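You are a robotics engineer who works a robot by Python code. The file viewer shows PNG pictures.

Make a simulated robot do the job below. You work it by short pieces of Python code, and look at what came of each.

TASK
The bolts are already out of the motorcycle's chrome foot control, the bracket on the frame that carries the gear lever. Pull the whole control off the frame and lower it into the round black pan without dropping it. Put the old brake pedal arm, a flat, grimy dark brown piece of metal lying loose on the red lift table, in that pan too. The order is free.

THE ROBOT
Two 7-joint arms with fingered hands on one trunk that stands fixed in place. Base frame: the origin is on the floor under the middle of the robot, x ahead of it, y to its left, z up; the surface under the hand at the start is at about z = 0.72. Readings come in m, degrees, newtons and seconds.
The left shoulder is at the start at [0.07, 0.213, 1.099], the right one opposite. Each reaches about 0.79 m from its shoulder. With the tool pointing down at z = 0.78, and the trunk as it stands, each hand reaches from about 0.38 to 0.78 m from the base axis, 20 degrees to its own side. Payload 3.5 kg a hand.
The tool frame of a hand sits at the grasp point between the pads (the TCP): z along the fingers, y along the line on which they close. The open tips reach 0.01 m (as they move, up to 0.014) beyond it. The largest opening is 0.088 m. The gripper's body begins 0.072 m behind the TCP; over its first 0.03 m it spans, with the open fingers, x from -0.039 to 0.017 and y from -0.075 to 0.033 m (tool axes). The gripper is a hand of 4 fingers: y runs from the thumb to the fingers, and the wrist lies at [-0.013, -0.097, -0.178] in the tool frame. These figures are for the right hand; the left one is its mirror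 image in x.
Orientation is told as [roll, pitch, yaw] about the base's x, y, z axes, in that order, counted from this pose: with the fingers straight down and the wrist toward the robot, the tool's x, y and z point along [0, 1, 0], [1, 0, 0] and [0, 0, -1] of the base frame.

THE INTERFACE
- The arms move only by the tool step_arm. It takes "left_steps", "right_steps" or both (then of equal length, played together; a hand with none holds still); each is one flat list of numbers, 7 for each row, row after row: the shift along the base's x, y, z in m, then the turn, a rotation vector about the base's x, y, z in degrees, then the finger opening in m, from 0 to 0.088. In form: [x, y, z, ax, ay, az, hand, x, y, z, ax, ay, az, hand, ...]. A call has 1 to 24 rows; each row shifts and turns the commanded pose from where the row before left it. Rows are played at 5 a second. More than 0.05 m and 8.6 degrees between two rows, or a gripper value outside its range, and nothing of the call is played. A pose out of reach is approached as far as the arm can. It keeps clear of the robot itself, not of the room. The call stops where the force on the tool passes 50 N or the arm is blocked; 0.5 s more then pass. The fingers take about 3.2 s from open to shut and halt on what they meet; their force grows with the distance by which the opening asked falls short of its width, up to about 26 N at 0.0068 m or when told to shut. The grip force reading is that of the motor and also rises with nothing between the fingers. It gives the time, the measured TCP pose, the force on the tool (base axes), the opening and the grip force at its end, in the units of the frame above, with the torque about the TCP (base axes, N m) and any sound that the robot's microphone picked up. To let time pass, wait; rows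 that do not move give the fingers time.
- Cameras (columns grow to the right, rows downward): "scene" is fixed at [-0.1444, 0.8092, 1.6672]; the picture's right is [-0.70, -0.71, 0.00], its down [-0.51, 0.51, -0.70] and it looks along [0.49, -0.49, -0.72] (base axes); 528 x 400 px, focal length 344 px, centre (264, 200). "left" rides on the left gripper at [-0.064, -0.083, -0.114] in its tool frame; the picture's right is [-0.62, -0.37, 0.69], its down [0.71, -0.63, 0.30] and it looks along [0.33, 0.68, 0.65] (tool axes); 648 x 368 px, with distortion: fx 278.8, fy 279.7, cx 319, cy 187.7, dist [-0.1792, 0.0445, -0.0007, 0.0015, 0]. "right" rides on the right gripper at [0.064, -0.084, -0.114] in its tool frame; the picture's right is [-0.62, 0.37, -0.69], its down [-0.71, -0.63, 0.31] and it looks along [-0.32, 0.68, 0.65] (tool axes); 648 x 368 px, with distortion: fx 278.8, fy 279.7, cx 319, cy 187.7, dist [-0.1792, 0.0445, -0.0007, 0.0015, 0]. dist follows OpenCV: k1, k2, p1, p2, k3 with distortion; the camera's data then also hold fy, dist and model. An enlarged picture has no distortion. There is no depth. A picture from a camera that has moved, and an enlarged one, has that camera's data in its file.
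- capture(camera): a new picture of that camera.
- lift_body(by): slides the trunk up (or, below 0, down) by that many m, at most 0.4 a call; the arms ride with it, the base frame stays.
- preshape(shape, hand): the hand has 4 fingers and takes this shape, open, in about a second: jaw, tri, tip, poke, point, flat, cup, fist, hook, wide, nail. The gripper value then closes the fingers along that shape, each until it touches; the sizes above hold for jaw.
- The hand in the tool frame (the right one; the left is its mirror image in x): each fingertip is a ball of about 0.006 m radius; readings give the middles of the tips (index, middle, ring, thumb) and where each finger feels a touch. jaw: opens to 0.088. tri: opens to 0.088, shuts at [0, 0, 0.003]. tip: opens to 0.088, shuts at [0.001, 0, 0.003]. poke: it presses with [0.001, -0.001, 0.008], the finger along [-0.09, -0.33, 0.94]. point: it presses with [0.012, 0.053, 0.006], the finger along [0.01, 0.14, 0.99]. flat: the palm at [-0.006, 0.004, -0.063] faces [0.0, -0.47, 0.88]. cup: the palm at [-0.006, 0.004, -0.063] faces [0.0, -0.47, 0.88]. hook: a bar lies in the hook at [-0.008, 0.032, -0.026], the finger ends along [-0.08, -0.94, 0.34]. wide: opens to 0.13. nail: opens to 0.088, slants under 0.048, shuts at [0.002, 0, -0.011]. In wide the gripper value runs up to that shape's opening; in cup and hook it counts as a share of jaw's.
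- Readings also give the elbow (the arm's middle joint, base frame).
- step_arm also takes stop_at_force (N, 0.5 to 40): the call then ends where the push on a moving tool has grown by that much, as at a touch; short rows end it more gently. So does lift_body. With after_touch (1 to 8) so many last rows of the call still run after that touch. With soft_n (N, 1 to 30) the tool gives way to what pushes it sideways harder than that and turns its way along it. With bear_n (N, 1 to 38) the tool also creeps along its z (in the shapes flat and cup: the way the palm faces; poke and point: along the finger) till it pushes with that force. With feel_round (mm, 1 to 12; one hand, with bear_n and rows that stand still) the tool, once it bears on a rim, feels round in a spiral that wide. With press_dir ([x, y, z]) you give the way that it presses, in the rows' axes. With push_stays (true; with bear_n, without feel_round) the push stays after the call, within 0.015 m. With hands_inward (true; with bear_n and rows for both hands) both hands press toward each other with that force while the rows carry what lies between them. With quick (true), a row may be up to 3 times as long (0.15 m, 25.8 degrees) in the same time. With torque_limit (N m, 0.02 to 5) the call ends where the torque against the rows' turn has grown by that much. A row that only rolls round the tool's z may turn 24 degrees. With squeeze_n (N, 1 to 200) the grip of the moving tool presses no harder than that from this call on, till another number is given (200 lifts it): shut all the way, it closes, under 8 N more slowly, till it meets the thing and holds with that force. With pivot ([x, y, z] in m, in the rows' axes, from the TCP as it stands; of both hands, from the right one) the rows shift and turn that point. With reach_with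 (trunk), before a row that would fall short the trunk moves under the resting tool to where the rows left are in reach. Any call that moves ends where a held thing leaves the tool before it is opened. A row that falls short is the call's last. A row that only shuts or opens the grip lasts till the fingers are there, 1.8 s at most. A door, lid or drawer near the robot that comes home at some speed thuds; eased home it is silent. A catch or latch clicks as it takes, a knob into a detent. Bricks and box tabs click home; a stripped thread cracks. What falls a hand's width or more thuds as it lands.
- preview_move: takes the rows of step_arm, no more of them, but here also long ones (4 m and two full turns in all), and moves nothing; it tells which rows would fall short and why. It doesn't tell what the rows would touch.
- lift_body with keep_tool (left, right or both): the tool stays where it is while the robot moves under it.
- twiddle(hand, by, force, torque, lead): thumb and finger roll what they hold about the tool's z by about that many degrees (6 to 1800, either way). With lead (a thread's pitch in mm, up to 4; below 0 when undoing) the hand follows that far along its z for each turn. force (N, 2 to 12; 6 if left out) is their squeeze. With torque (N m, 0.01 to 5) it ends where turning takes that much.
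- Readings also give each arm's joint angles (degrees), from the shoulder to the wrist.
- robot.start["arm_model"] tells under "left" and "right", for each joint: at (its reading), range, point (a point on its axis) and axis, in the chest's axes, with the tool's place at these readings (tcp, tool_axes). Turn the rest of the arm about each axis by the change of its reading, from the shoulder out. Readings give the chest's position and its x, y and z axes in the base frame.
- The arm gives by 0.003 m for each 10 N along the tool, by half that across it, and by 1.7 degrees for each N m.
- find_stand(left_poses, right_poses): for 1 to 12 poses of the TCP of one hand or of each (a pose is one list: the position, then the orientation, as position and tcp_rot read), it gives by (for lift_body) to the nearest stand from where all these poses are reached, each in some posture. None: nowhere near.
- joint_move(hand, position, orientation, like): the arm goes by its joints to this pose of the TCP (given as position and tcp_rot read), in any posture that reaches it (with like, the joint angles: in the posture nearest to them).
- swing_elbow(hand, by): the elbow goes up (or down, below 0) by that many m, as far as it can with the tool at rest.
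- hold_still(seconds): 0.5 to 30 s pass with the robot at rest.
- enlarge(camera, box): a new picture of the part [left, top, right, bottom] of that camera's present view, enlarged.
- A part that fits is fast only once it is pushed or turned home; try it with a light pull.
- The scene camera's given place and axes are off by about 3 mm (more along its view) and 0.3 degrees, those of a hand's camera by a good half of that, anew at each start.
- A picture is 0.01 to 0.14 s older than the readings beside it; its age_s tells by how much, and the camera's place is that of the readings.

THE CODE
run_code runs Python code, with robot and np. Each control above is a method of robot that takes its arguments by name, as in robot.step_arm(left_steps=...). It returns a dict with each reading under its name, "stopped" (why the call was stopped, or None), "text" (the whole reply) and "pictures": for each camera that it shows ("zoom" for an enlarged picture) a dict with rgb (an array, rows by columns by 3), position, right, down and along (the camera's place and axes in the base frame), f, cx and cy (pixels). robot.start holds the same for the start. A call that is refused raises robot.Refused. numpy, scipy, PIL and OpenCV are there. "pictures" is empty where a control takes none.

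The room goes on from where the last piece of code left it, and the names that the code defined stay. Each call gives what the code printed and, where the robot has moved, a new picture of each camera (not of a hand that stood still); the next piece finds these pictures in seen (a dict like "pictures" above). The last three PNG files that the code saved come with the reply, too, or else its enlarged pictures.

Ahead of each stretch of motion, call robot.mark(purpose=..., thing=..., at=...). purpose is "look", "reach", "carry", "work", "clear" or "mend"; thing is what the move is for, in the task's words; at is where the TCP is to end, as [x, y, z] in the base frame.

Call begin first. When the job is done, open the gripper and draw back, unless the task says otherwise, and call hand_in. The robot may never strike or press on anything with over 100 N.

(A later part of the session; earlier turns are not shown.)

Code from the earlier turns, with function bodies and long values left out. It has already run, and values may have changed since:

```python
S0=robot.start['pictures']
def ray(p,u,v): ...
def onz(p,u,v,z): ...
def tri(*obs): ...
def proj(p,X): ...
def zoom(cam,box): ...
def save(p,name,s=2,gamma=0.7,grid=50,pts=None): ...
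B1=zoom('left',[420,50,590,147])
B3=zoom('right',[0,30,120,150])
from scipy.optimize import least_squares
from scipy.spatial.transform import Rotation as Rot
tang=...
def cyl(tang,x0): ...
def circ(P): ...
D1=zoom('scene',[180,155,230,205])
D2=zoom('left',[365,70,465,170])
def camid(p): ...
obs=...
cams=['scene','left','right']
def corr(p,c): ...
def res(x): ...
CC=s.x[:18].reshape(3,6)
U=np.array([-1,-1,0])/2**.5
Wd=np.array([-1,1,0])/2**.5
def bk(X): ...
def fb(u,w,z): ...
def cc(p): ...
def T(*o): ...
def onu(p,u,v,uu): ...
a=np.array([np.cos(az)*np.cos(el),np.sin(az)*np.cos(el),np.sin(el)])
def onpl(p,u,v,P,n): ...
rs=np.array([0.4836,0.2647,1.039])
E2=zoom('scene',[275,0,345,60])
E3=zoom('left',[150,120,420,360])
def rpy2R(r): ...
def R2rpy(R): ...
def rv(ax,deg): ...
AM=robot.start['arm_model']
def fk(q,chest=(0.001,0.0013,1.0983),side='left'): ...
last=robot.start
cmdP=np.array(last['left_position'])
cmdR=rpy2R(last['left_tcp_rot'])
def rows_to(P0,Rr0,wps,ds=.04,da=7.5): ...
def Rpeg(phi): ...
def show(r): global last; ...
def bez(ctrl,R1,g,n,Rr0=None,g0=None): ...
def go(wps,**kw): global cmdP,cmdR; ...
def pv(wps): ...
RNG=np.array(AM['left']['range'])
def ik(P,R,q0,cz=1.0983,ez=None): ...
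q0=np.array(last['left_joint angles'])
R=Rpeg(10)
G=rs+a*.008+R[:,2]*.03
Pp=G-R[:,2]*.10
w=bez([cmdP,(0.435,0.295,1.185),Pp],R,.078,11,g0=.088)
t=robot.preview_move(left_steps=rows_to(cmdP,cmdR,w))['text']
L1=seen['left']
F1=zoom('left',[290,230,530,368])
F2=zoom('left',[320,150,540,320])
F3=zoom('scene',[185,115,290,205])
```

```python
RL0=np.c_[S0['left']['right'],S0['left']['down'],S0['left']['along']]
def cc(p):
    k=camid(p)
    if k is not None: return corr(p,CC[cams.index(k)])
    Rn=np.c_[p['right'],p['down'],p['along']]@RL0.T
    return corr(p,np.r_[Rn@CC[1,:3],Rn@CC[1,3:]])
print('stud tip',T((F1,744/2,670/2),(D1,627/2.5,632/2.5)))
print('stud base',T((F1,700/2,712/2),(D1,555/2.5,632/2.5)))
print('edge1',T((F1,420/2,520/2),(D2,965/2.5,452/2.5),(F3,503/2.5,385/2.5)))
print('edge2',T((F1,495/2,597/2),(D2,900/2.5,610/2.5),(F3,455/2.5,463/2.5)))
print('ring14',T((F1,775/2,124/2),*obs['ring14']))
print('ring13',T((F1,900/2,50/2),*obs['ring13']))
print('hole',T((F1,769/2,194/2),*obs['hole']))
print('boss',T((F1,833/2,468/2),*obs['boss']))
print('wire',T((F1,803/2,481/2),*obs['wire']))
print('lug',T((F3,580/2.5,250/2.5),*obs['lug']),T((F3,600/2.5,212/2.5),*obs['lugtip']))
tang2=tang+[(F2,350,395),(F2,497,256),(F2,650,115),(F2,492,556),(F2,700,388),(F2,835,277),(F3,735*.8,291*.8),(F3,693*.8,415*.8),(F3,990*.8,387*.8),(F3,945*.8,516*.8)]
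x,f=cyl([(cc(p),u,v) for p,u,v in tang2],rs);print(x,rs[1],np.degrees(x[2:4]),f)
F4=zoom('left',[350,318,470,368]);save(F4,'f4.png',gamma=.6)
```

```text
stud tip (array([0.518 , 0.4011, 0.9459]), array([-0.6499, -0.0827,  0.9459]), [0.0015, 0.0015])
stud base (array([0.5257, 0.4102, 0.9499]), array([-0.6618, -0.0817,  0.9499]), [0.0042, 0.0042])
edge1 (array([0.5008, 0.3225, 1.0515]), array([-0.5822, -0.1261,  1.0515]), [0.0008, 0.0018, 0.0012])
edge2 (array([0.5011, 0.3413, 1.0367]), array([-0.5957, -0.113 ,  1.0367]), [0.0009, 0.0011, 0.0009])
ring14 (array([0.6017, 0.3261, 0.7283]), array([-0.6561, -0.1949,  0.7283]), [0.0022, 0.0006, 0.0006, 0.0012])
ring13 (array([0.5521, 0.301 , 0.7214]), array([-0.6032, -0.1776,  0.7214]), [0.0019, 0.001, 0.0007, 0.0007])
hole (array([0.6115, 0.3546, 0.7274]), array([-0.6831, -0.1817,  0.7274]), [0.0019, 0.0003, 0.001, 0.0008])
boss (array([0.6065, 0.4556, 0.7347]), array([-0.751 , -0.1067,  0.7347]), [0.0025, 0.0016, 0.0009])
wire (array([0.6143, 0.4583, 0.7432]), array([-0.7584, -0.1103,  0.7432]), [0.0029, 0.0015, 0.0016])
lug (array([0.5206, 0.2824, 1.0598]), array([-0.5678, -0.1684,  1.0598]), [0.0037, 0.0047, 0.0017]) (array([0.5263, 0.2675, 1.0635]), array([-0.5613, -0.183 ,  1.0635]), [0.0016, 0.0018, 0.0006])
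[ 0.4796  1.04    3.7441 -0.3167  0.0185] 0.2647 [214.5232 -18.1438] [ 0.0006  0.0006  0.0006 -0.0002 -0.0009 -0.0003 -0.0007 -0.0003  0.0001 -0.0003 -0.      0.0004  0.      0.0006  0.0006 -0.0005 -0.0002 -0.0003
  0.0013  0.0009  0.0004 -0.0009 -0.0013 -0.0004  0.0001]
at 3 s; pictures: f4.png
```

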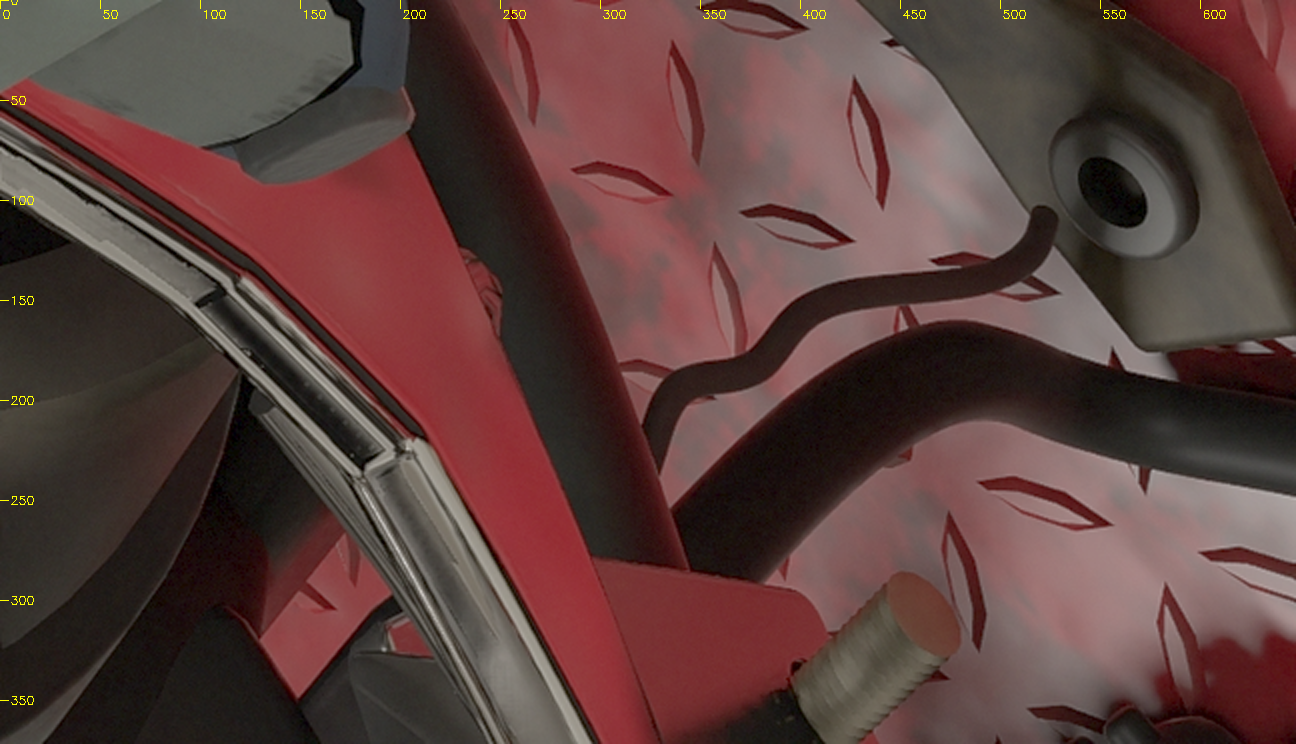

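```python
Pr=np.array(robot.start['right_position']);Rr_=rpy2R(robot.start['right_tcp_rot'])
for n,(u,v),xx in [('PIP',(215,428),.014),('DIP',(190,516),.013),('tip',(190,568),.005),('MCP',(290,275),.008),('thIP',(524,603),.008),('thball',(517,450),0),('thbase',(470,245),0),('thtip',(560,692),0)]:
    X=onpl(E2,u/2,v/2,Pr+Rr_[:,0]*xx,Rr_[:,0]);print(n,Rr_.T@(X-Pr))
Pl=np.array(robot.start['left_position']);Rl_=rpy2R(robot.start['left_tcp_rot'])
for n,(u,v),xx in [('PIP',(676,133),-.014),('DIP',(728,152),-.013),('tip',(748,180),-.005),('MCP',(560,130),-.008),('thIP',(898,520),-.008),('thball',(720,475),0),('thbase',(470,320),0),('thtip',(945,595),0)]:
    X=onpl(E3,u/2,v/2,Pl+Rl_[:,0]*xx,Rl_[:,0]);print(n,Rl_.T@(X-Pl))
az,el=np.radians(214.8),np.radians(-18.6)
a=np.array([np.cos(az)*np.cos(el),np.sin(az)*np.cos(el),np.sin(el)])
c_=np.array([0.4800,0.2647,1.040]);rs=c_+a*((rs-c_)@a);print(rs)
for q in [(590,557),(800,593),(835,640)]:
    X=onpl(F4,q[0]/2,q[1]/2,rs-.094*a,a);print(bk(X))
X=onpl(F4,815/2,715/2,fb(0,-.0827,0),Wd);print(bk(X),(X-rs)@a)
X=onz(cc(F4),815/2,715/2,.946);print(bk(X),(X-rs)@a)
for wv in (-.04,-.05,-.06,-.07):
    X=onpl(D1,415/2.5,725/2.5,fb(0,wv,0),Wd);Y=onpl(D1,555/2.5,290/2.5,fb(0,wv-.02,0),Wd);print(bk(X),(X-rs)@a,bk(Y),(Y-rs)@a)
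```

```text
PIP [ 0.014   0.0401 -0.0289]
DIP [ 0.013   0.0471 -0.0086]
tip [0.005  0.0536 0.0065]
MCP [ 0.008   0.0265 -0.0612]
thIP [ 0.008  -0.0421 -0.0136]
thball [-0.     -0.0305 -0.039 ]
thbase [-0.     -0.014  -0.0744]
thtip [-0.     -0.0476  0.0055]
PIP [-0.014   0.0351 -0.0297]
DIP [-0.013   0.0403 -0.0119]
tip [-0.005   0.0489  0.0055]
MCP [-0.008   0.0281 -0.0544]
thIP [-0.008  -0.0458 -0.0132]
thball [ 0.     -0.0348 -0.0372]
thbase [-0.     -0.0152 -0.0717]
thtip [-0.     -0.053   0.0028]
[0.4819 0.266  1.0408]
[-0.6634 -0.1062  0.9666]
[-0.6777 -0.0926  0.9318]
[-0.6789 -0.0875  0.9311]
[-0.4465 -0.0827  1.1579] 0.051207161018893665
[-0.6733 -0.084   0.946 ] -0.09292629047607821
[-0.6719 -0.04    0.9664] -0.09077313398671998 [-0.6457 -0.06    1.0322] -0.09062216455903037
[-0.6748 -0.05    0.9566] -0.09198158133326495 [-0.6481 -0.07    1.0236] -0.09179561988241408
[-0.6776 -0.06    0.9468] -0.09319002867981002 [-0.6505 -0.08    1.0149] -0.09296907520579774
[-0.6805 -0.07    0.9369] -0.09439847602635495 [-0.6529 -0.09    1.0063] -0.09414253052918144
at 3 s; pictures: none, as the robot has not moved
```

```python
from scipy.optimize import linprog
def cap(R,Pg,com,rad=.018,mu=1.0,mt=.003,Ft=26,Ff=14,xs=(-.005,.009,.023)):
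    cs=[(np.array([0,-rad,0]),np.array([0,1.,0]),Ft)]+[(np.array([x,rad,0]),np.array([0,-1.,0]),Ff) for x in xs]
    dirs=[np.array([np.cos(t)*np.cos(e),np.sin(t)*np.cos(e),np.sin(e)]) for e in np.radians([-60,-30,0,30,60]) for t in np.linspace(0,2*np.pi,12,endpoint=False)]+[np.array([0,0,1.]),np.array([0,0,-1.])]
    cols=[];own=[]
    for i,(p,n,F) in enumerate(cs):
        for d in dirs:
            f=n+mu*np.array([d[0],0,d[1]]);cols.append(np.r_[f,np.cross(p,f)+n*mt*d[2]]);own.append(i)
    g=R.T@np.array([0,0,-9.81]);c=R.T@(com-Pg);cols.append(np.r_[g,np.cross(c,g)])
    A=np.array(cols).T;own=np.array(own+[-1])
    s=linprog(-np.eye(len(cols))[-1],A_ub=np.array([(own==i)*1. for i in range(len(cs))]),b_ub=[c[2] for c in cs],A_eq=A,b_eq=np.zeros(6))
    return round(-s.fun,2)
for com in (fb(-.565,-.115,1.025),fb(-.59,-.10,1.015)):
    print('n',(com-rs)@a)
    for mu in (.8,1.2):
        print(mu,[(phi,cap(Rpeg(phi),rs+.005*a,com,mu=mu)) for phi in (0,10,20,30,45,60,90)],'shiftpeg',cap(Rpeg(0),np.array([0.4582,.3913,1.0594]),com,rad=.013,mu=mu))
```

```text
n -0.022318149273565825
0.8 [(0, 0.77), (10, 0.77), (20, 0.79), (30, 0.81), (45, 0.87), (60, 0.98), (90, 1.34)] shiftpeg 0.52
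1.2 [(0, 1.13), (10, 1.14), (20, 1.15), (30, 1.19), (45, 1.28), (60, 1.44), (90, 1.93)] shiftpeg 0.72
n -0.03993076400162603
0.8 [(0, 0.47), (10, 0.47), (20, 0.48), (30, 0.5), (45, 0.54), (60, 0.61), (90, 0.86)] shiftpeg 0.83
1.2 [(0, 0.69), (10, 0.69), (20, 0.7), (30, 0.72), (45, 0.78), (60, 0.87), (90, 1.28)] shiftpeg 1.22
at 3 s; pictures: none, as the robot has not moved
```

```python
X=T((F2,411/2,488/2),(F3,714/2.5,353/2.5),(B1,420/2,371/2));print(X,(X[0]-rs)@a,X[0]-rs)
X=T((F2,745/2,193/2),(F3,973/2.5,454/2.5),(B1,980/2,378/2));print(X,(X[0]-rs)@a,X[0]-rs-a*((X[0]-rs)@a))
X=T((F3,657/2.5,331/2.5),(B1,318/2,372/2));print('collar',X,(X[0]-rs)@a)
X=T((F3,578/2.5,300/2.5),(B1,187/2,371/2));print('boss',X,(X[0]-rs)@a)
def ring(c,ax,r,n=40):
    e=np.cross(ax,[0,0,1.]) if abs(ax[2])<.9 else np.array([1.,0,0]);e/=np.linalg.norm(e);f=np.cross(ax,e);return [c+r*(np.cos(t)*e+np.sin(t)*f) for t in np.linspace(0,2*np.pi,n,endpoint=False)]
pts=ring(rs,a,.0185)+ring(rs+.072*a,a,.0185)+ring(rs-.02*a,a,.017)
save(cc(F2),'f2.png',pts=pts,s=1.5);save(cc(F3),'f3.png',pts=pts)
```

```text
(array([0.4792, 0.269 , 1.0467]), array([-0.5291, -0.1486,  1.0467]), [0.002, 0.0018, 0.0019]) -0.0013575342978267618 [-0.0027  0.003   0.0059]
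(array([0.4225, 0.227 , 1.0197]), array([-0.4593, -0.1382,  1.0197]), [0.0008, 0.0013, 0.002]) 0.0740996484532749 [-0.0018  0.001   0.0025]
collar (array([0.4957, 0.2746, 1.0456]), array([-0.5447, -0.1563,  1.0456]), [0.0005, 0.0005]) -0.016877021210344963
boss (array([0.5129, 0.287 , 1.0531]), array([-0.5656, -0.1597,  1.0531]), [0.0005, 0.0005]) -0.03936248885523459
at 3 s; pictures: f2.png, f3.png
```

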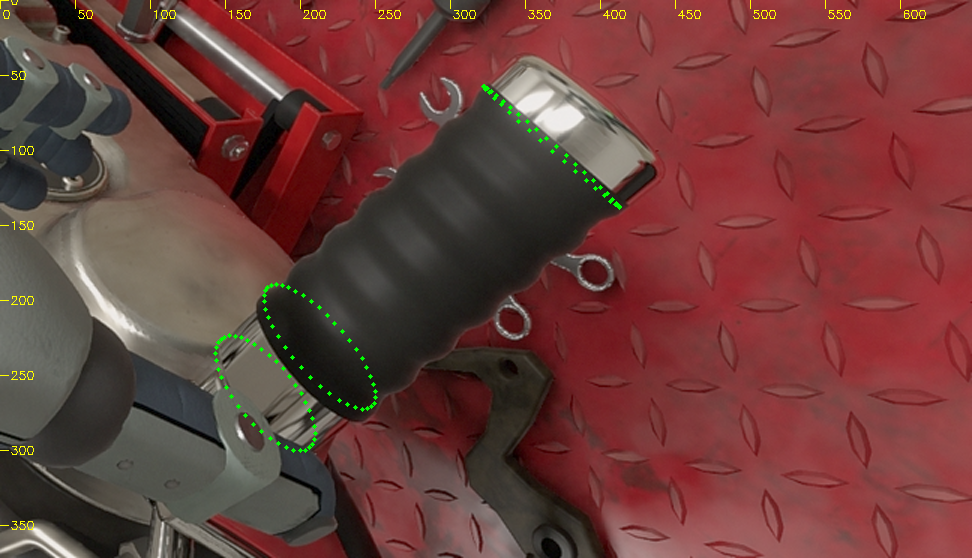

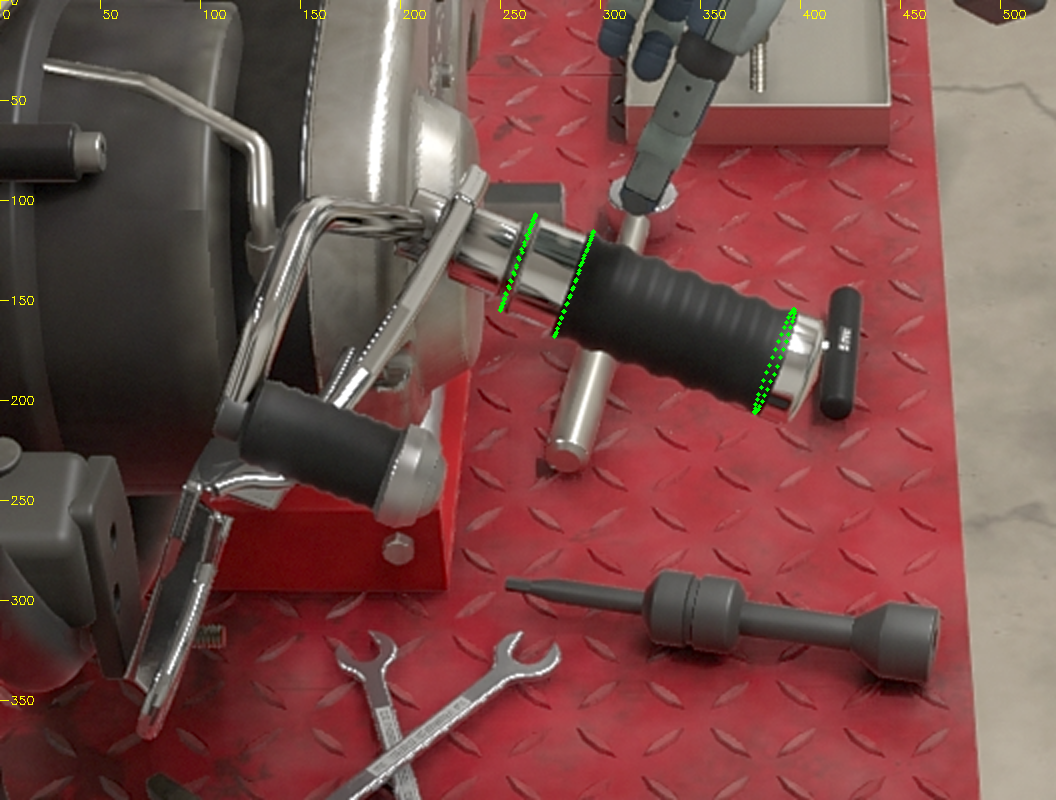

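```python
R=Rpeg(12);G=rs+a*.002+R[:,2]*.017
w=bez([cmdP,G],R,.056,6,g0=.078)
t=robot.preview_move(left_steps=rows_to(cmdP,cmdR,w))['text'];print(t)
if t.startswith('every'):
    robot.mark(purpose='reach',thing='chrome foot control',at=[float(v) for v in G])
    r=go(w)
    H1=zoom('left',[200,100,480,340]);save(H1,'h1.png')
    H2=zoom('scene',[185,95,300,205]);save(H2,'h2.png',s=2.5)
```

```text
every row is in reach
left fingertips at the last pose, as now bent (base frame): [[0.505, 0.233, 1.011], [0.516, 0.24, 1.016], [0.527, 0.245, 1.023], [0.454, 0.304, 1.031]]
t 5.4 stopped None
  left_position [0.481, 0.2694, 1.0238]
  left_tcp_rot [19.1, 11.1, -51.3]
  left_contact_force [0.8, -0.3, -0.4]
  left_wrist_torque [0.01, 0.01, -0.01]
  left_width 0.0572
  left_grasp_force 0.0
  left_shape jaw
  left_fingertips [[-0.0059, 0.0344, 0.0034], [0.0091, 0.0344, 0.0032], [0.0232, 0.0338, 0.0006], [-0.0007, -0.035, 0.003]]
  left_joint angles [155.7, -14.9, -38.7, 113.8, -51.9, -17.7, -53.6]
  left_elbow [0.2093, 0.1559, 1.3529]
  chest [0.0019, 0.0016, 1.0985] bk [-0.5306 -0.1496  1.0238]
  cmd [0.4827 0.2709 1.0244] [ 18.9861  11.3646 -51.3215]
["left joints allow a turn about the tool's z of: [90.0, -10.0]"]
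at 5 s; pictures: scene, left, h1.png, h2.png
```

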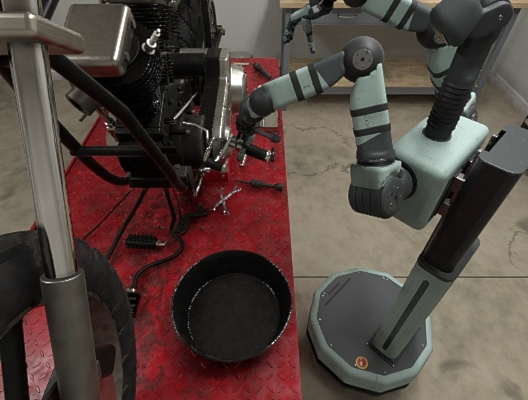

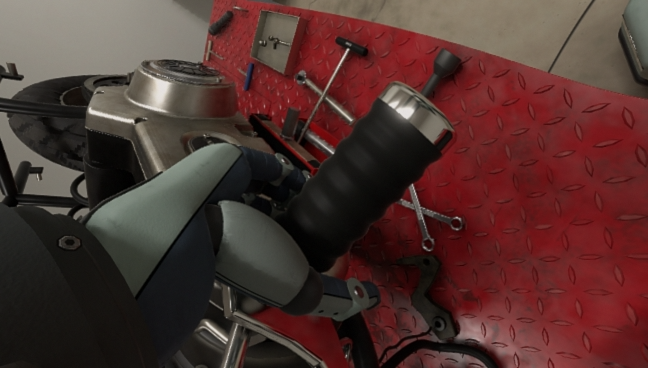

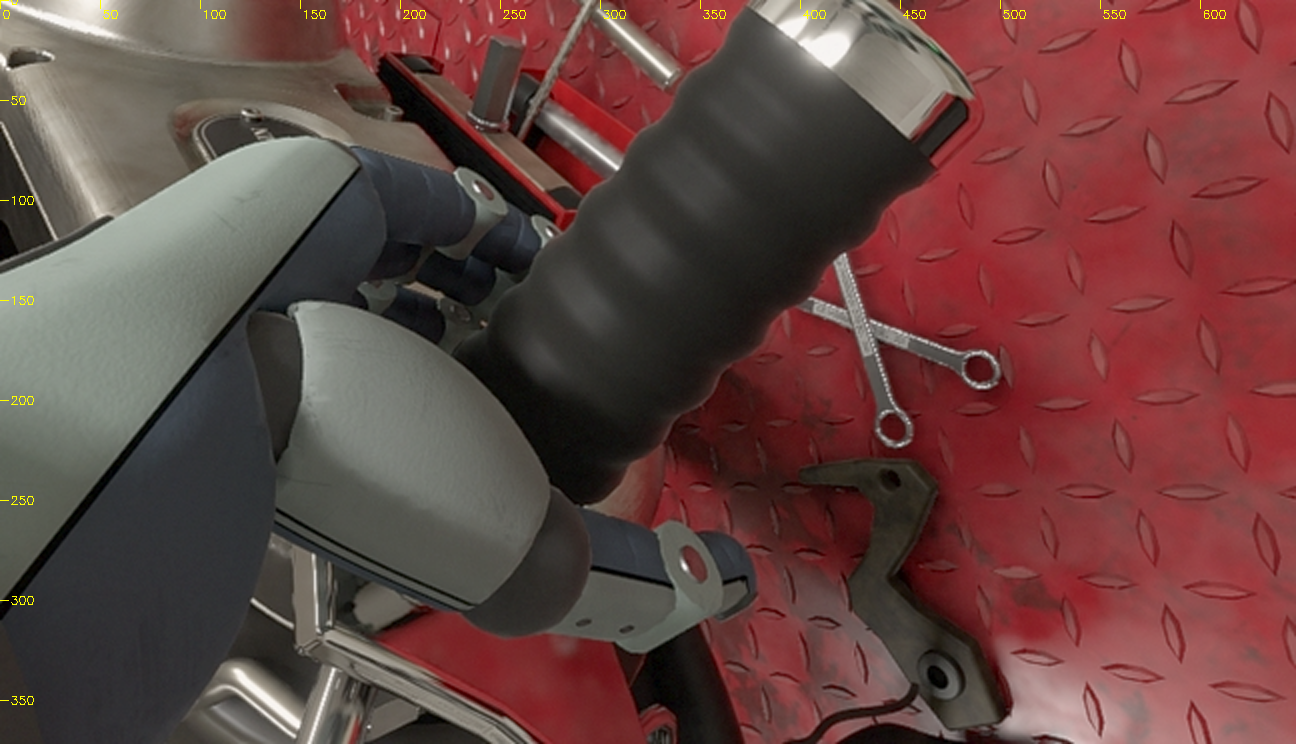

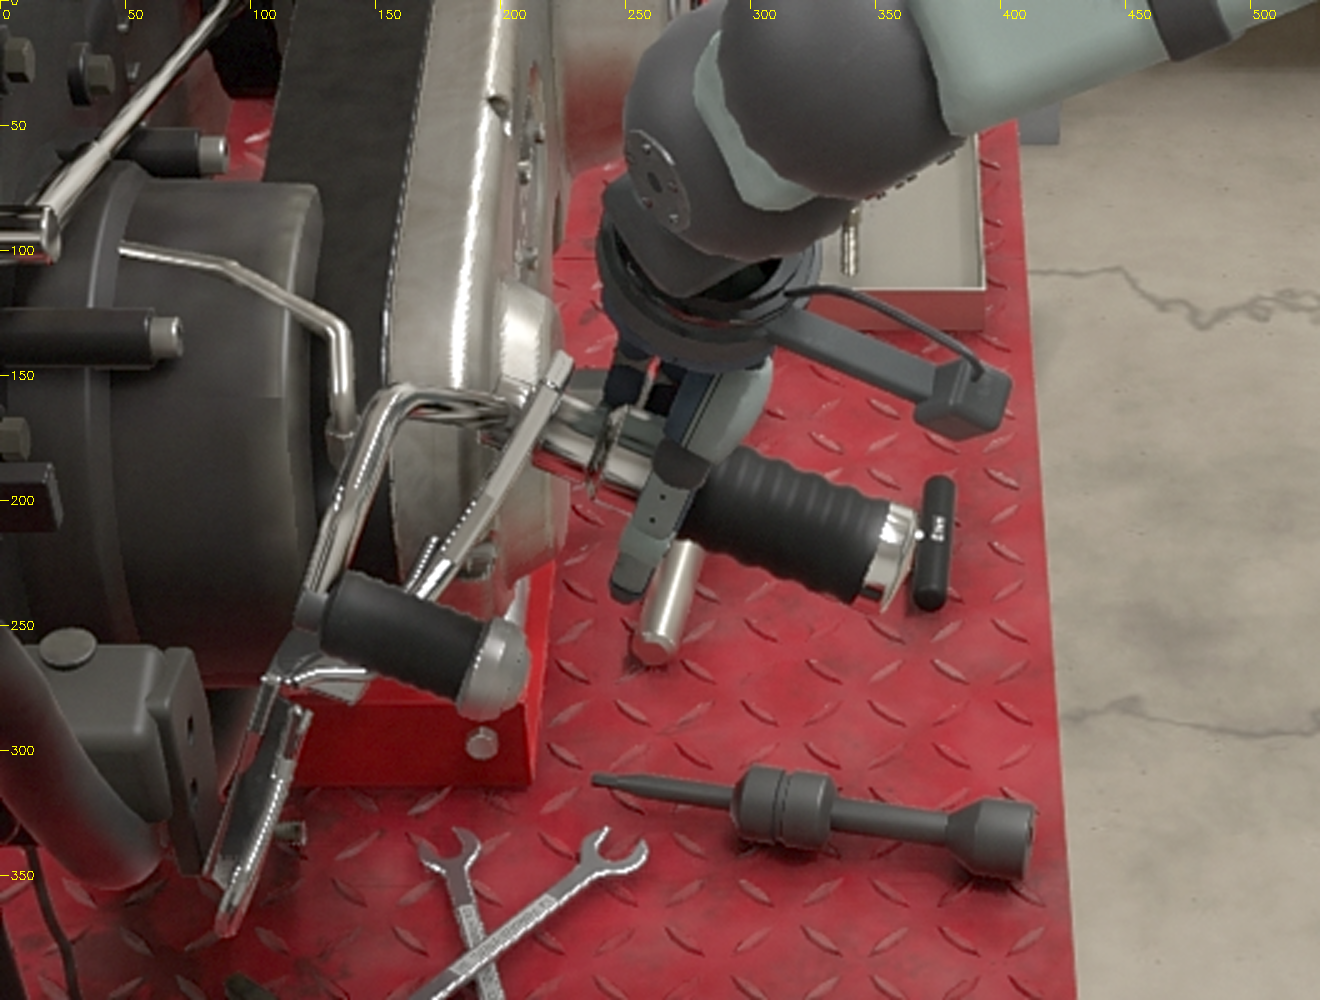

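```python
Pl=np.array(last['left_position']);Rl_=rpy2R(last['left_tcp_rot'])
for n,(u,v),xx in [('PIP',(485,190),-.014),('DIP',(551,234),-.013),('thIP',(694,563),-.008),('thball',(520,560),0),('thtip',(725,570),0)]:
    X=onpl(H1,u/2,v/2,Pl+Rl_[:,0]*xx,Rl_[:,0]);print(n,Rl_.T@(X-Pl))
print('peg in tool',Rl_.T@(rs-Pl),Rl_.T@a)
H3=zoom('left',[200,270,400,368]);save(H3,'h3.png',gamma=.55)
save(cc(H1),'h1.png',pts=pts)
```

```text
PIP [-0.014   0.0371 -0.032 ]
DIP [-0.013   0.0334 -0.0149]
thIP [-0.008  -0.0399 -0.0172]
thball [ 0.     -0.0357 -0.0427]
thtip [-0.     -0.0346  0.0048]
peg in tool [ 0.0044 -0.0001 -0.0168] [-1.     -0.0019 -0.0019]
at 5 s; pictures: h3.png, h1.png
```

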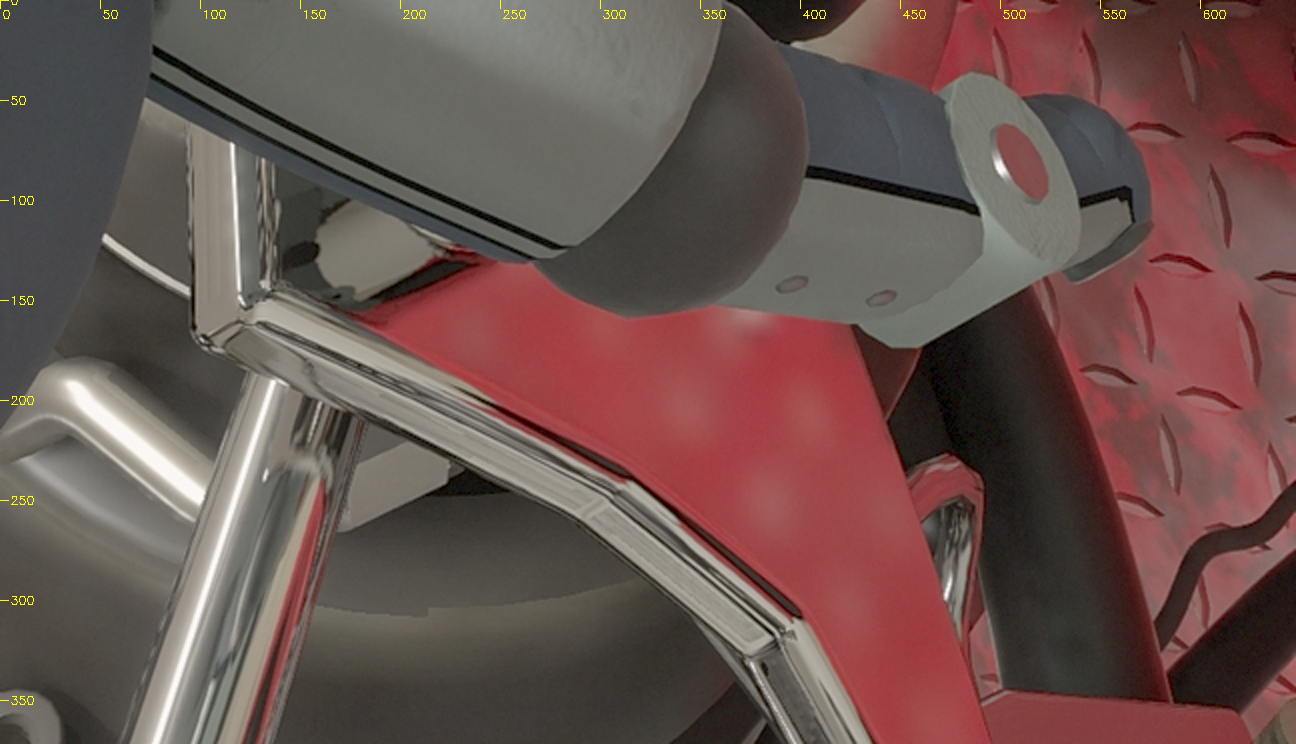

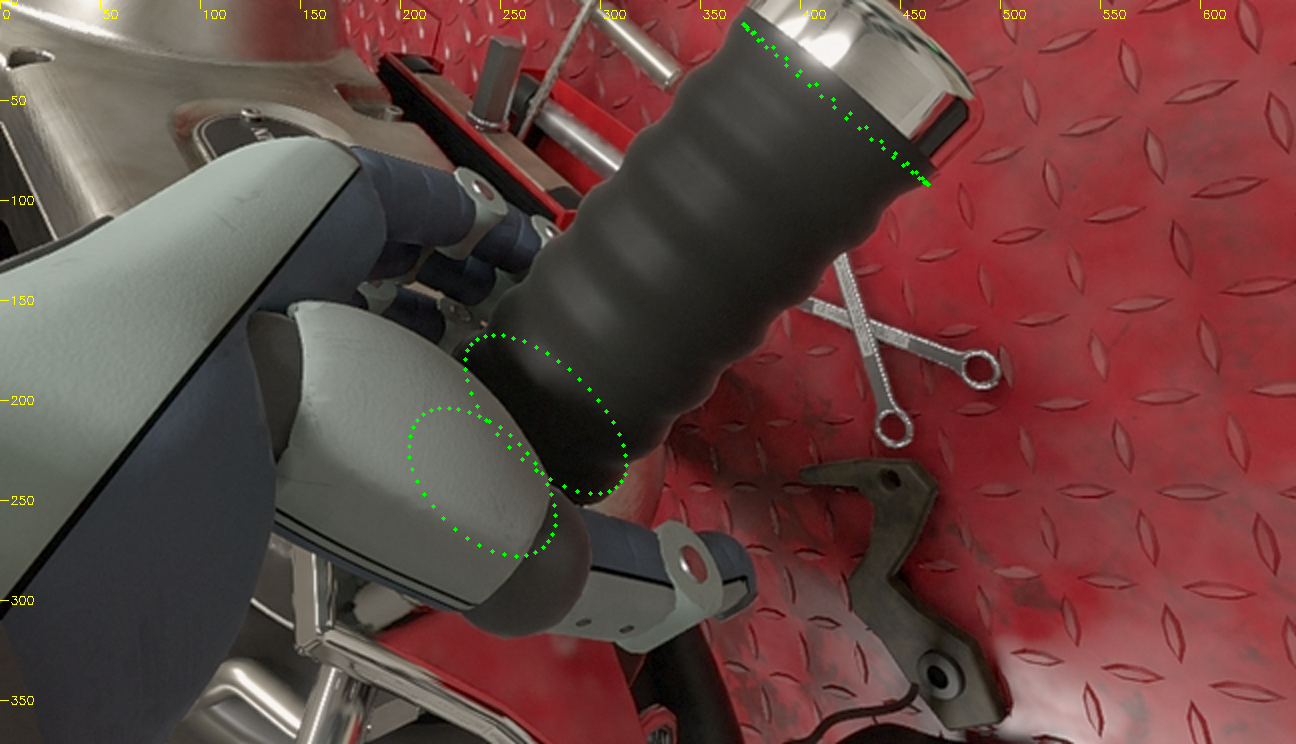

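```python
G2=cmdP+cmdR[:,2]*.022
robot.mark(purpose='reach',thing='chrome foot control',at=[float(v) for v in G2])
r=go([(G2,cmdR,.05,4)],stop_at_force=2.5)
F_before=np.array(r['left_contact_force'])
r=go([(cmdP,cmdR,0.0,3)])
H1=zoom('left',[200,60,480,340]);save(H1,'h1.png')
H2b=zoom('scene',[185,95,300,205]);save(H2b,'h2.png',s=2.5)
```

```text
t 6.7 stopped None
  left_position [0.4839, 0.276, 1.0035]
  left_tcp_rot [19.1, 11.2, -51.3]
  left_contact_force [-0.4, 0.6, -0.7]
  left_wrist_torque [0.01, 0.04, 0.02]
  left_width 0.0504
  left_grasp_force 0.1
  left_shape jaw
  left_fingertips [[-0.0047, 0.0306, 0.0031], [0.0091, 0.031, 0.0027], [0.0223, 0.0321, -0.0003], [-0.0006, -0.0322, 0.0031]]
  left_joint angles [152.9, -13.5, -38.8, 114.2, -51.0, -14.8, -55.9]
  left_elbow [0.2205, 0.1613, 1.3473]
  chest [0.0024, 0.0001, 1.099] bk [-0.5373 -0.147   1.0035]
  cmd [0.4857 0.2786 1.004 ] [ 18.9861  11.3646 -51.3215]
["left joints allow a turn about the tool's z of: [140.0, -10.0]"]
t 9.5 stopped None
  left_position [0.4838, 0.2764, 1.0032]
  left_tcp_rot [19.0, 11.0, -50.8]
  left_contact_force [-1.9, 2.3, 0.3]
  left_mean force [-0.28, 0.42, -0.05]
  left_wrist_torque [-0.13, -0.06, 0.08]
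  left_width 0.0048
  left_grasp_force 26.0
  left_shape jaw
  left_fingertips [[-0.0047, 0.0013, 0.0009], [0.0093, -0.0031, -0.0013], [0.0234, -0.0004, 0.0004], [0.0, -0.0041, -0.0011]]
  left_touch [[-0.0077, 0.0172, -0.0426], None, None, [-0.0005, -0.0165, -0.0326]]
  left_joint angles [152.9, -13.5, -38.8, 114.4, -50.9, -14.7, -55.8]
  left_elbow [0.2226, 0.1641, 1.3475]
  chest [0.0028, 0.0026, 1.0983] bk [-0.5375 -0.1467  1.0032]
  cmd [0.4857 0.2786 1.004 ] [ 18.9861  11.3646 -51.3215]
["left joints allow a turn about the tool's z of: [140.0, -10.0]"]
at 10 s; pictures: scene, left, h1.png, h2.png
```

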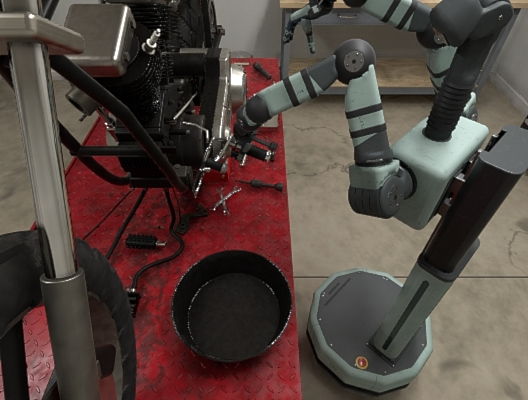

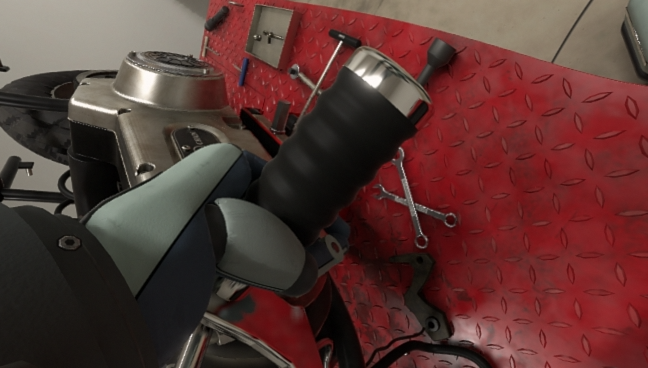

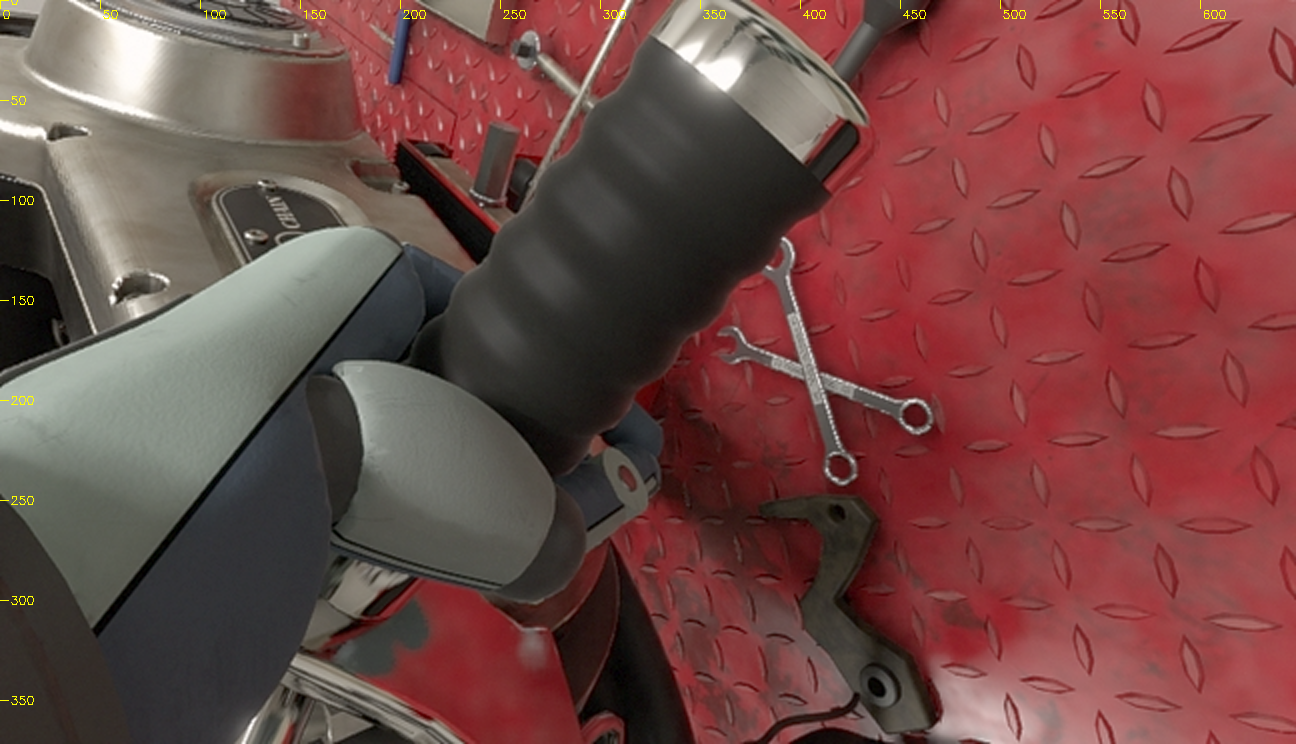

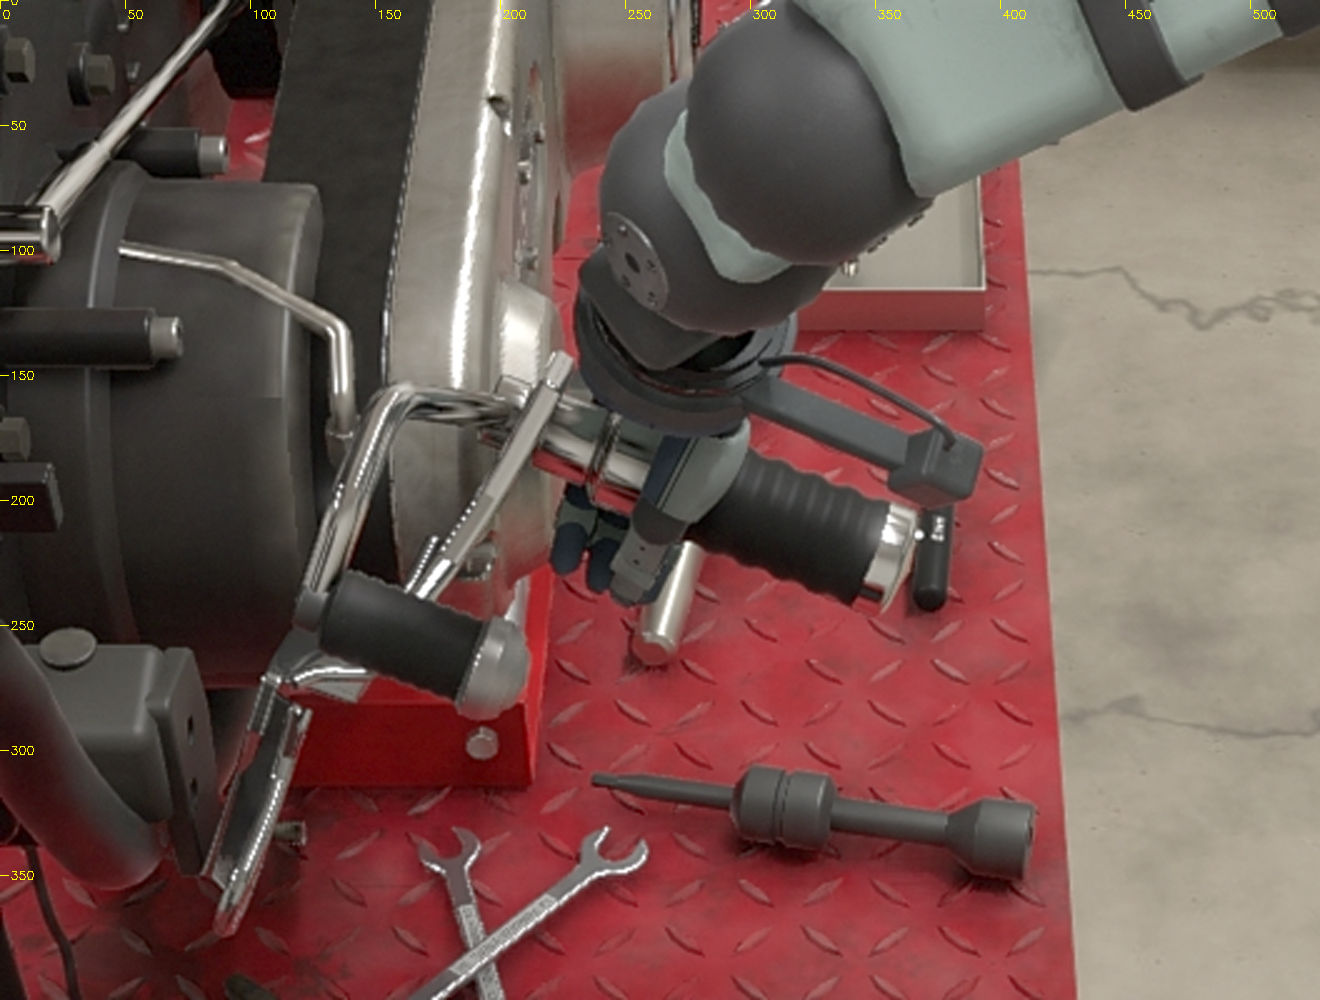

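```python
Pg0=np.array(last['left_position']);Rg0=rpy2R(last['left_tcp_rot']);Lg0=seen['left'];Hg0=H1
hole=fb(-.675,-.083,.946)
axu=np.cross(a,U);axu/=np.linalg.norm(axu);print(bk(axu),np.degrees(np.arccos(a@U)))
w=[]
for i in range(1,5):
    Q=rv(axu,5*i/4);w.append((hole+Q@(cmdP-hole)+np.array([0,0,.002])*i/4+U*.002*i/4,Q@cmdR,0.,1))
pv(w)
robot.mark(purpose='work',thing='chrome foot control',at=[float(v) for v in w[-1][0]+U*.05])
r=go(w+[(w[-1][0],w[-1][1],0.,3)],stop_at_force=16)
H1=zoom('left',[200,60,480,340]);save(H1,'h1.png')
H2c=zoom('scene',[185,95,300,205]);save(H2c,'h2.png',s=2.5)
```

```text
[-0.      0.885   0.4657] 21.126090755547736
every row is in reach
left fingertips at the last pose, as now bent (base frame): [[0.49, 0.272, 1.014], [0.497, 0.283, 1.02], [0.51, 0.29, 1.022], [0.49, 0.279, 1.018]]
t 11.1 stopped None
  left_position [0.4873, 0.2781, 1.0109]
  left_tcp_rot [14.3, 10.1, -50.0]
  left_contact_force [-8.4, 5.1, -10.1]
  left_mean force [-9.47, 4.54, -10.86]
  left_wrist_torque [-0.15, -0.48, 0.01]
  left_width 0.005
  left_grasp_force 26.0
  left_shape jaw
  left_fingertips [[-0.0047, 0.0013, 0.0009], [0.0093, -0.0031, -0.0013], [0.0234, -0.0004, 0.0004], [-0.0011, -0.0041, -0.0009]]
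  left_touch [[-0.008, 0.0175, -0.0435], None, None, [-0.0008, -0.0175, -0.0318]]
  left_joint angles [152.5, -10.1, -38.1, 109.4, -51.9, -20.0, -50.4]
  left_elbow [0.2286, 0.1788, 1.3456]
  chest [0.0022, 0.0022, 1.0986] bk [-0.5412 -0.1479  1.0109]
  cmd [0.4934 0.2787 1.0161] [ 14.4979  10.9334 -49.8603]
["left joints allow a turn about the tool's z of: [70.0, -20.0]"]
at 11 s; pictures: scene, left, h1.png, h2.png
```

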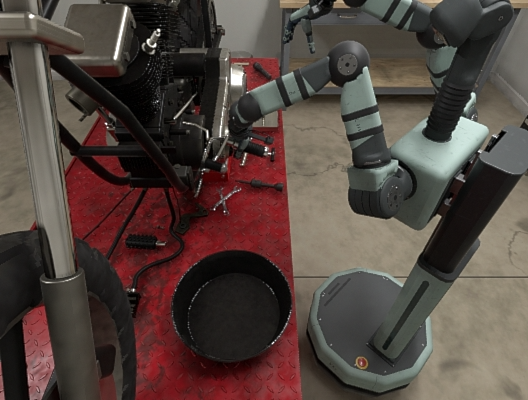

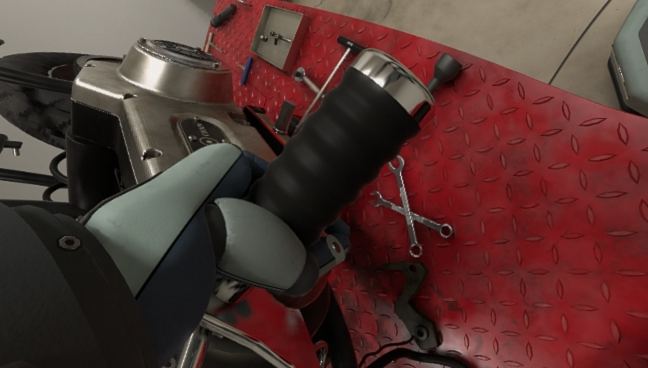

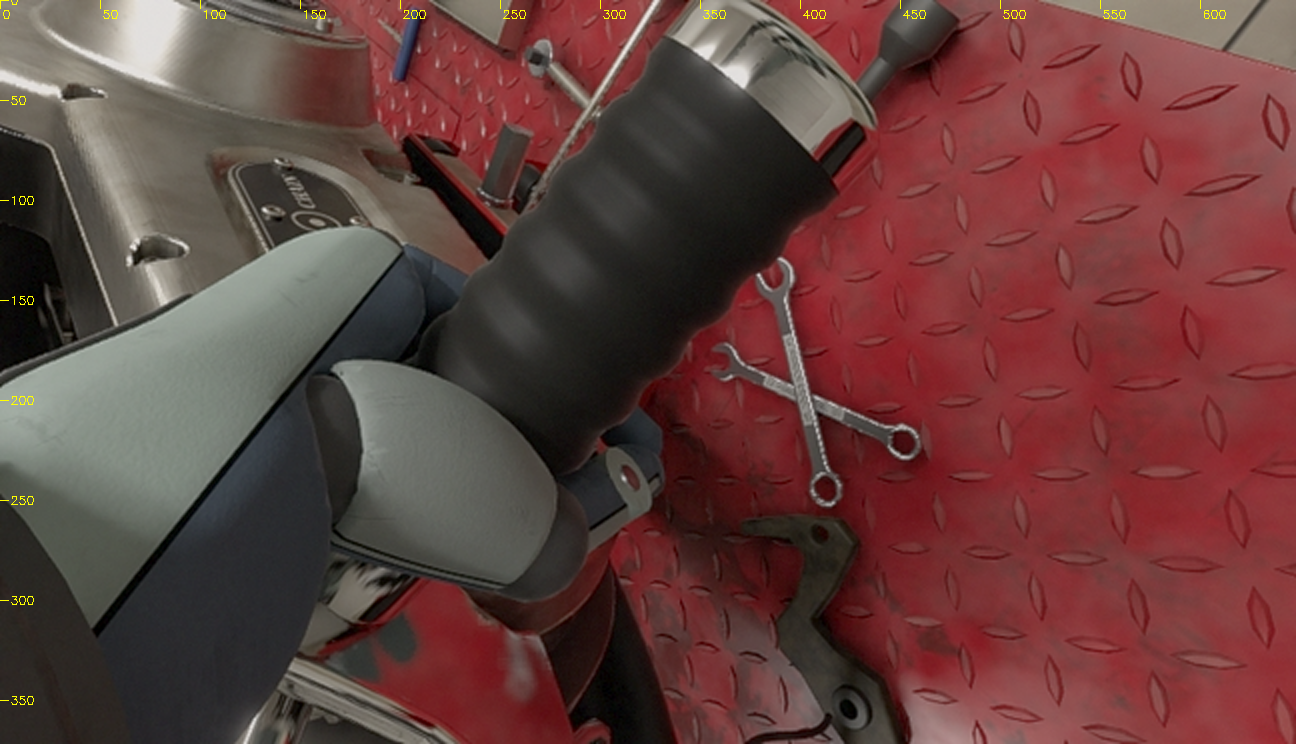

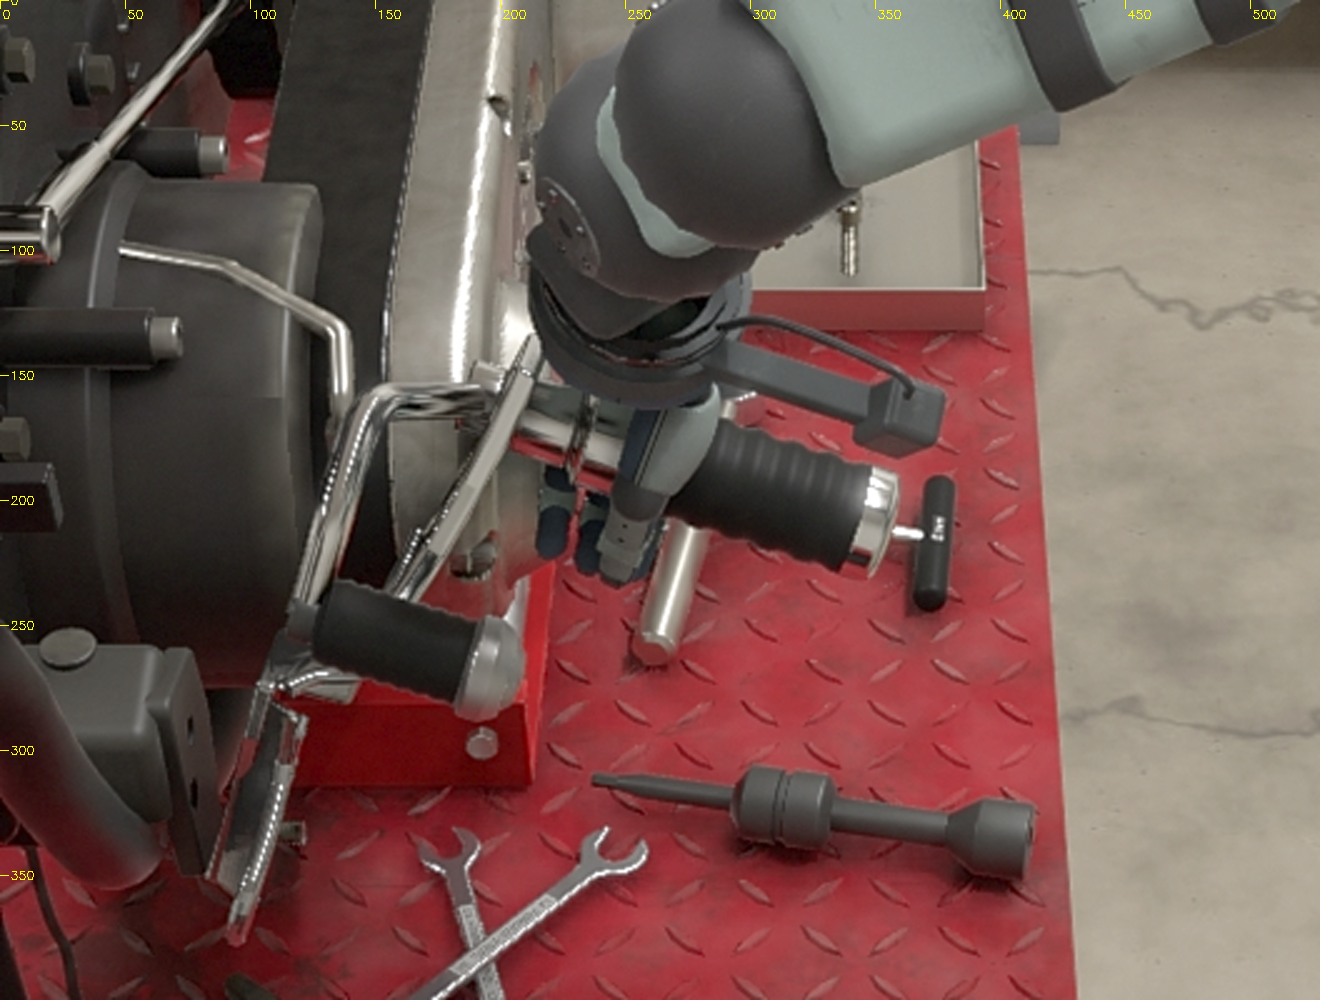

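```python
print('recess',T((F3,487/2.5,468/2.5),(D2,1045/2.5,440/2.5),(B3,155/2,362/2)))
print('recess',T((D2,1045/2.5,440/2.5),(B3,155/2,362/2)))
print('nut',T((F3,328/2.5,312/2.5),(D2,655/2.5,325/2.5),(F1,190/2,495/2)))
print('edge1',T((F4,215/2,295/2),(D2,965/2.5,452/2.5),(F3,503/2.5,385/2.5),(H3,598/2,507/2)))
print('edge2',T((F4,385/2,463/2),(D2,900/2.5,610/2.5),(F3,455/2.5,463/2.5),(H3,768/2,643/2)))
print('top corner',T((D2,1045/2.5,160/2.5),(F3,580/2.5,250/2.5),(H3,232/2,335/2)))
print('loop',T((F4,480/2,265/2),(H3,960/2,465/2)))
print('low rear',T((F3,437/2.5,437/2.5),(D2,860/2.5,558/2.5)))
print('mount corner',T((F4,805/2,595/2),(H3,1228/2,712/2)))
print('lever lug',T((F3,503/2.5,312/2.5),(H3,400/2,500/2)))
K1=zoom('right',[0,0,110,160]);save(K1,'k1.png')
K2=zoom('left',[190,280,390,368]);save(K2,'k2.png',gamma=.5)
K3=zoom('scene',[185,130,255,200]);save(K3,'k3.png',s=2.5)
Pl=np.array(last['left_position']);Rl_=rpy2R(last['left_tcp_rot'])
pegT=Rg0.T@(rs-Pg0);print(pegT,bk(Pl+Rl_@pegT-rs),bk(np.degrees(Rot.from_matrix(Rl_@Rg0.T).as_rotvec())))
print('hole would be',bk(Pl+Rl_@Rg0.T@(hole-Pg0)-hole))
```

```text
recess (array([0.5367, 0.3038, 0.9919]), array([-0.5943, -0.1647,  0.9919]), [0.0014, 0.0006, 0.0017])
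recess (array([0.5358, 0.3032, 0.9926]), array([-0.5933, -0.1645,  0.9926]), [0.001, 0.001])
nut (array([0.5625, 0.3323, 1.0512]), array([-0.6327, -0.1628,  1.0512]), [0.0033, 0.0023, 0.0038])
edge1 (array([0.5012, 0.3222, 1.052 ]), array([-0.5822, -0.1266,  1.052 ]), [0.0008, 0.0018, 0.0015, 0.0009])
edge2 (array([0.5014, 0.3411, 1.0368]), array([-0.5957, -0.1133,  1.0368]), [0.0009, 0.0011, 0.0012, 0.0009])
top corner (array([0.4985, 0.2951, 1.0822]), array([-0.5612, -0.1438,  1.0822]), [0.0017, 0.0016, 0.0008])
loop (array([0.5414, 0.3585, 0.9775]), array([-0.6363, -0.1293,  0.9775]), [0.0006, 0.0006])
low rear (array([0.5134, 0.3378, 1.0354]), array([-0.6019, -0.1242,  1.0354]), [0.0001, 0.0001])
mount corner (array([0.5411, 0.4103, 0.9359]), array([-0.6727, -0.0925,  0.9359]), [0.0006, 0.0006])
lever lug (array([0.5079, 0.3163, 1.0678]), array([-0.5828, -0.1355,  1.0678]), [0.0002, 0.0002])
[ 0.0049 -0.0005 -0.0387] [-0.007  -0.0012  0.0083] [0.4607 4.6849 1.6601]
hole would be [ 0.0034  0.0021 -0.0038]
at 11 s; pictures: k1.png, k2.png, k3.png
```

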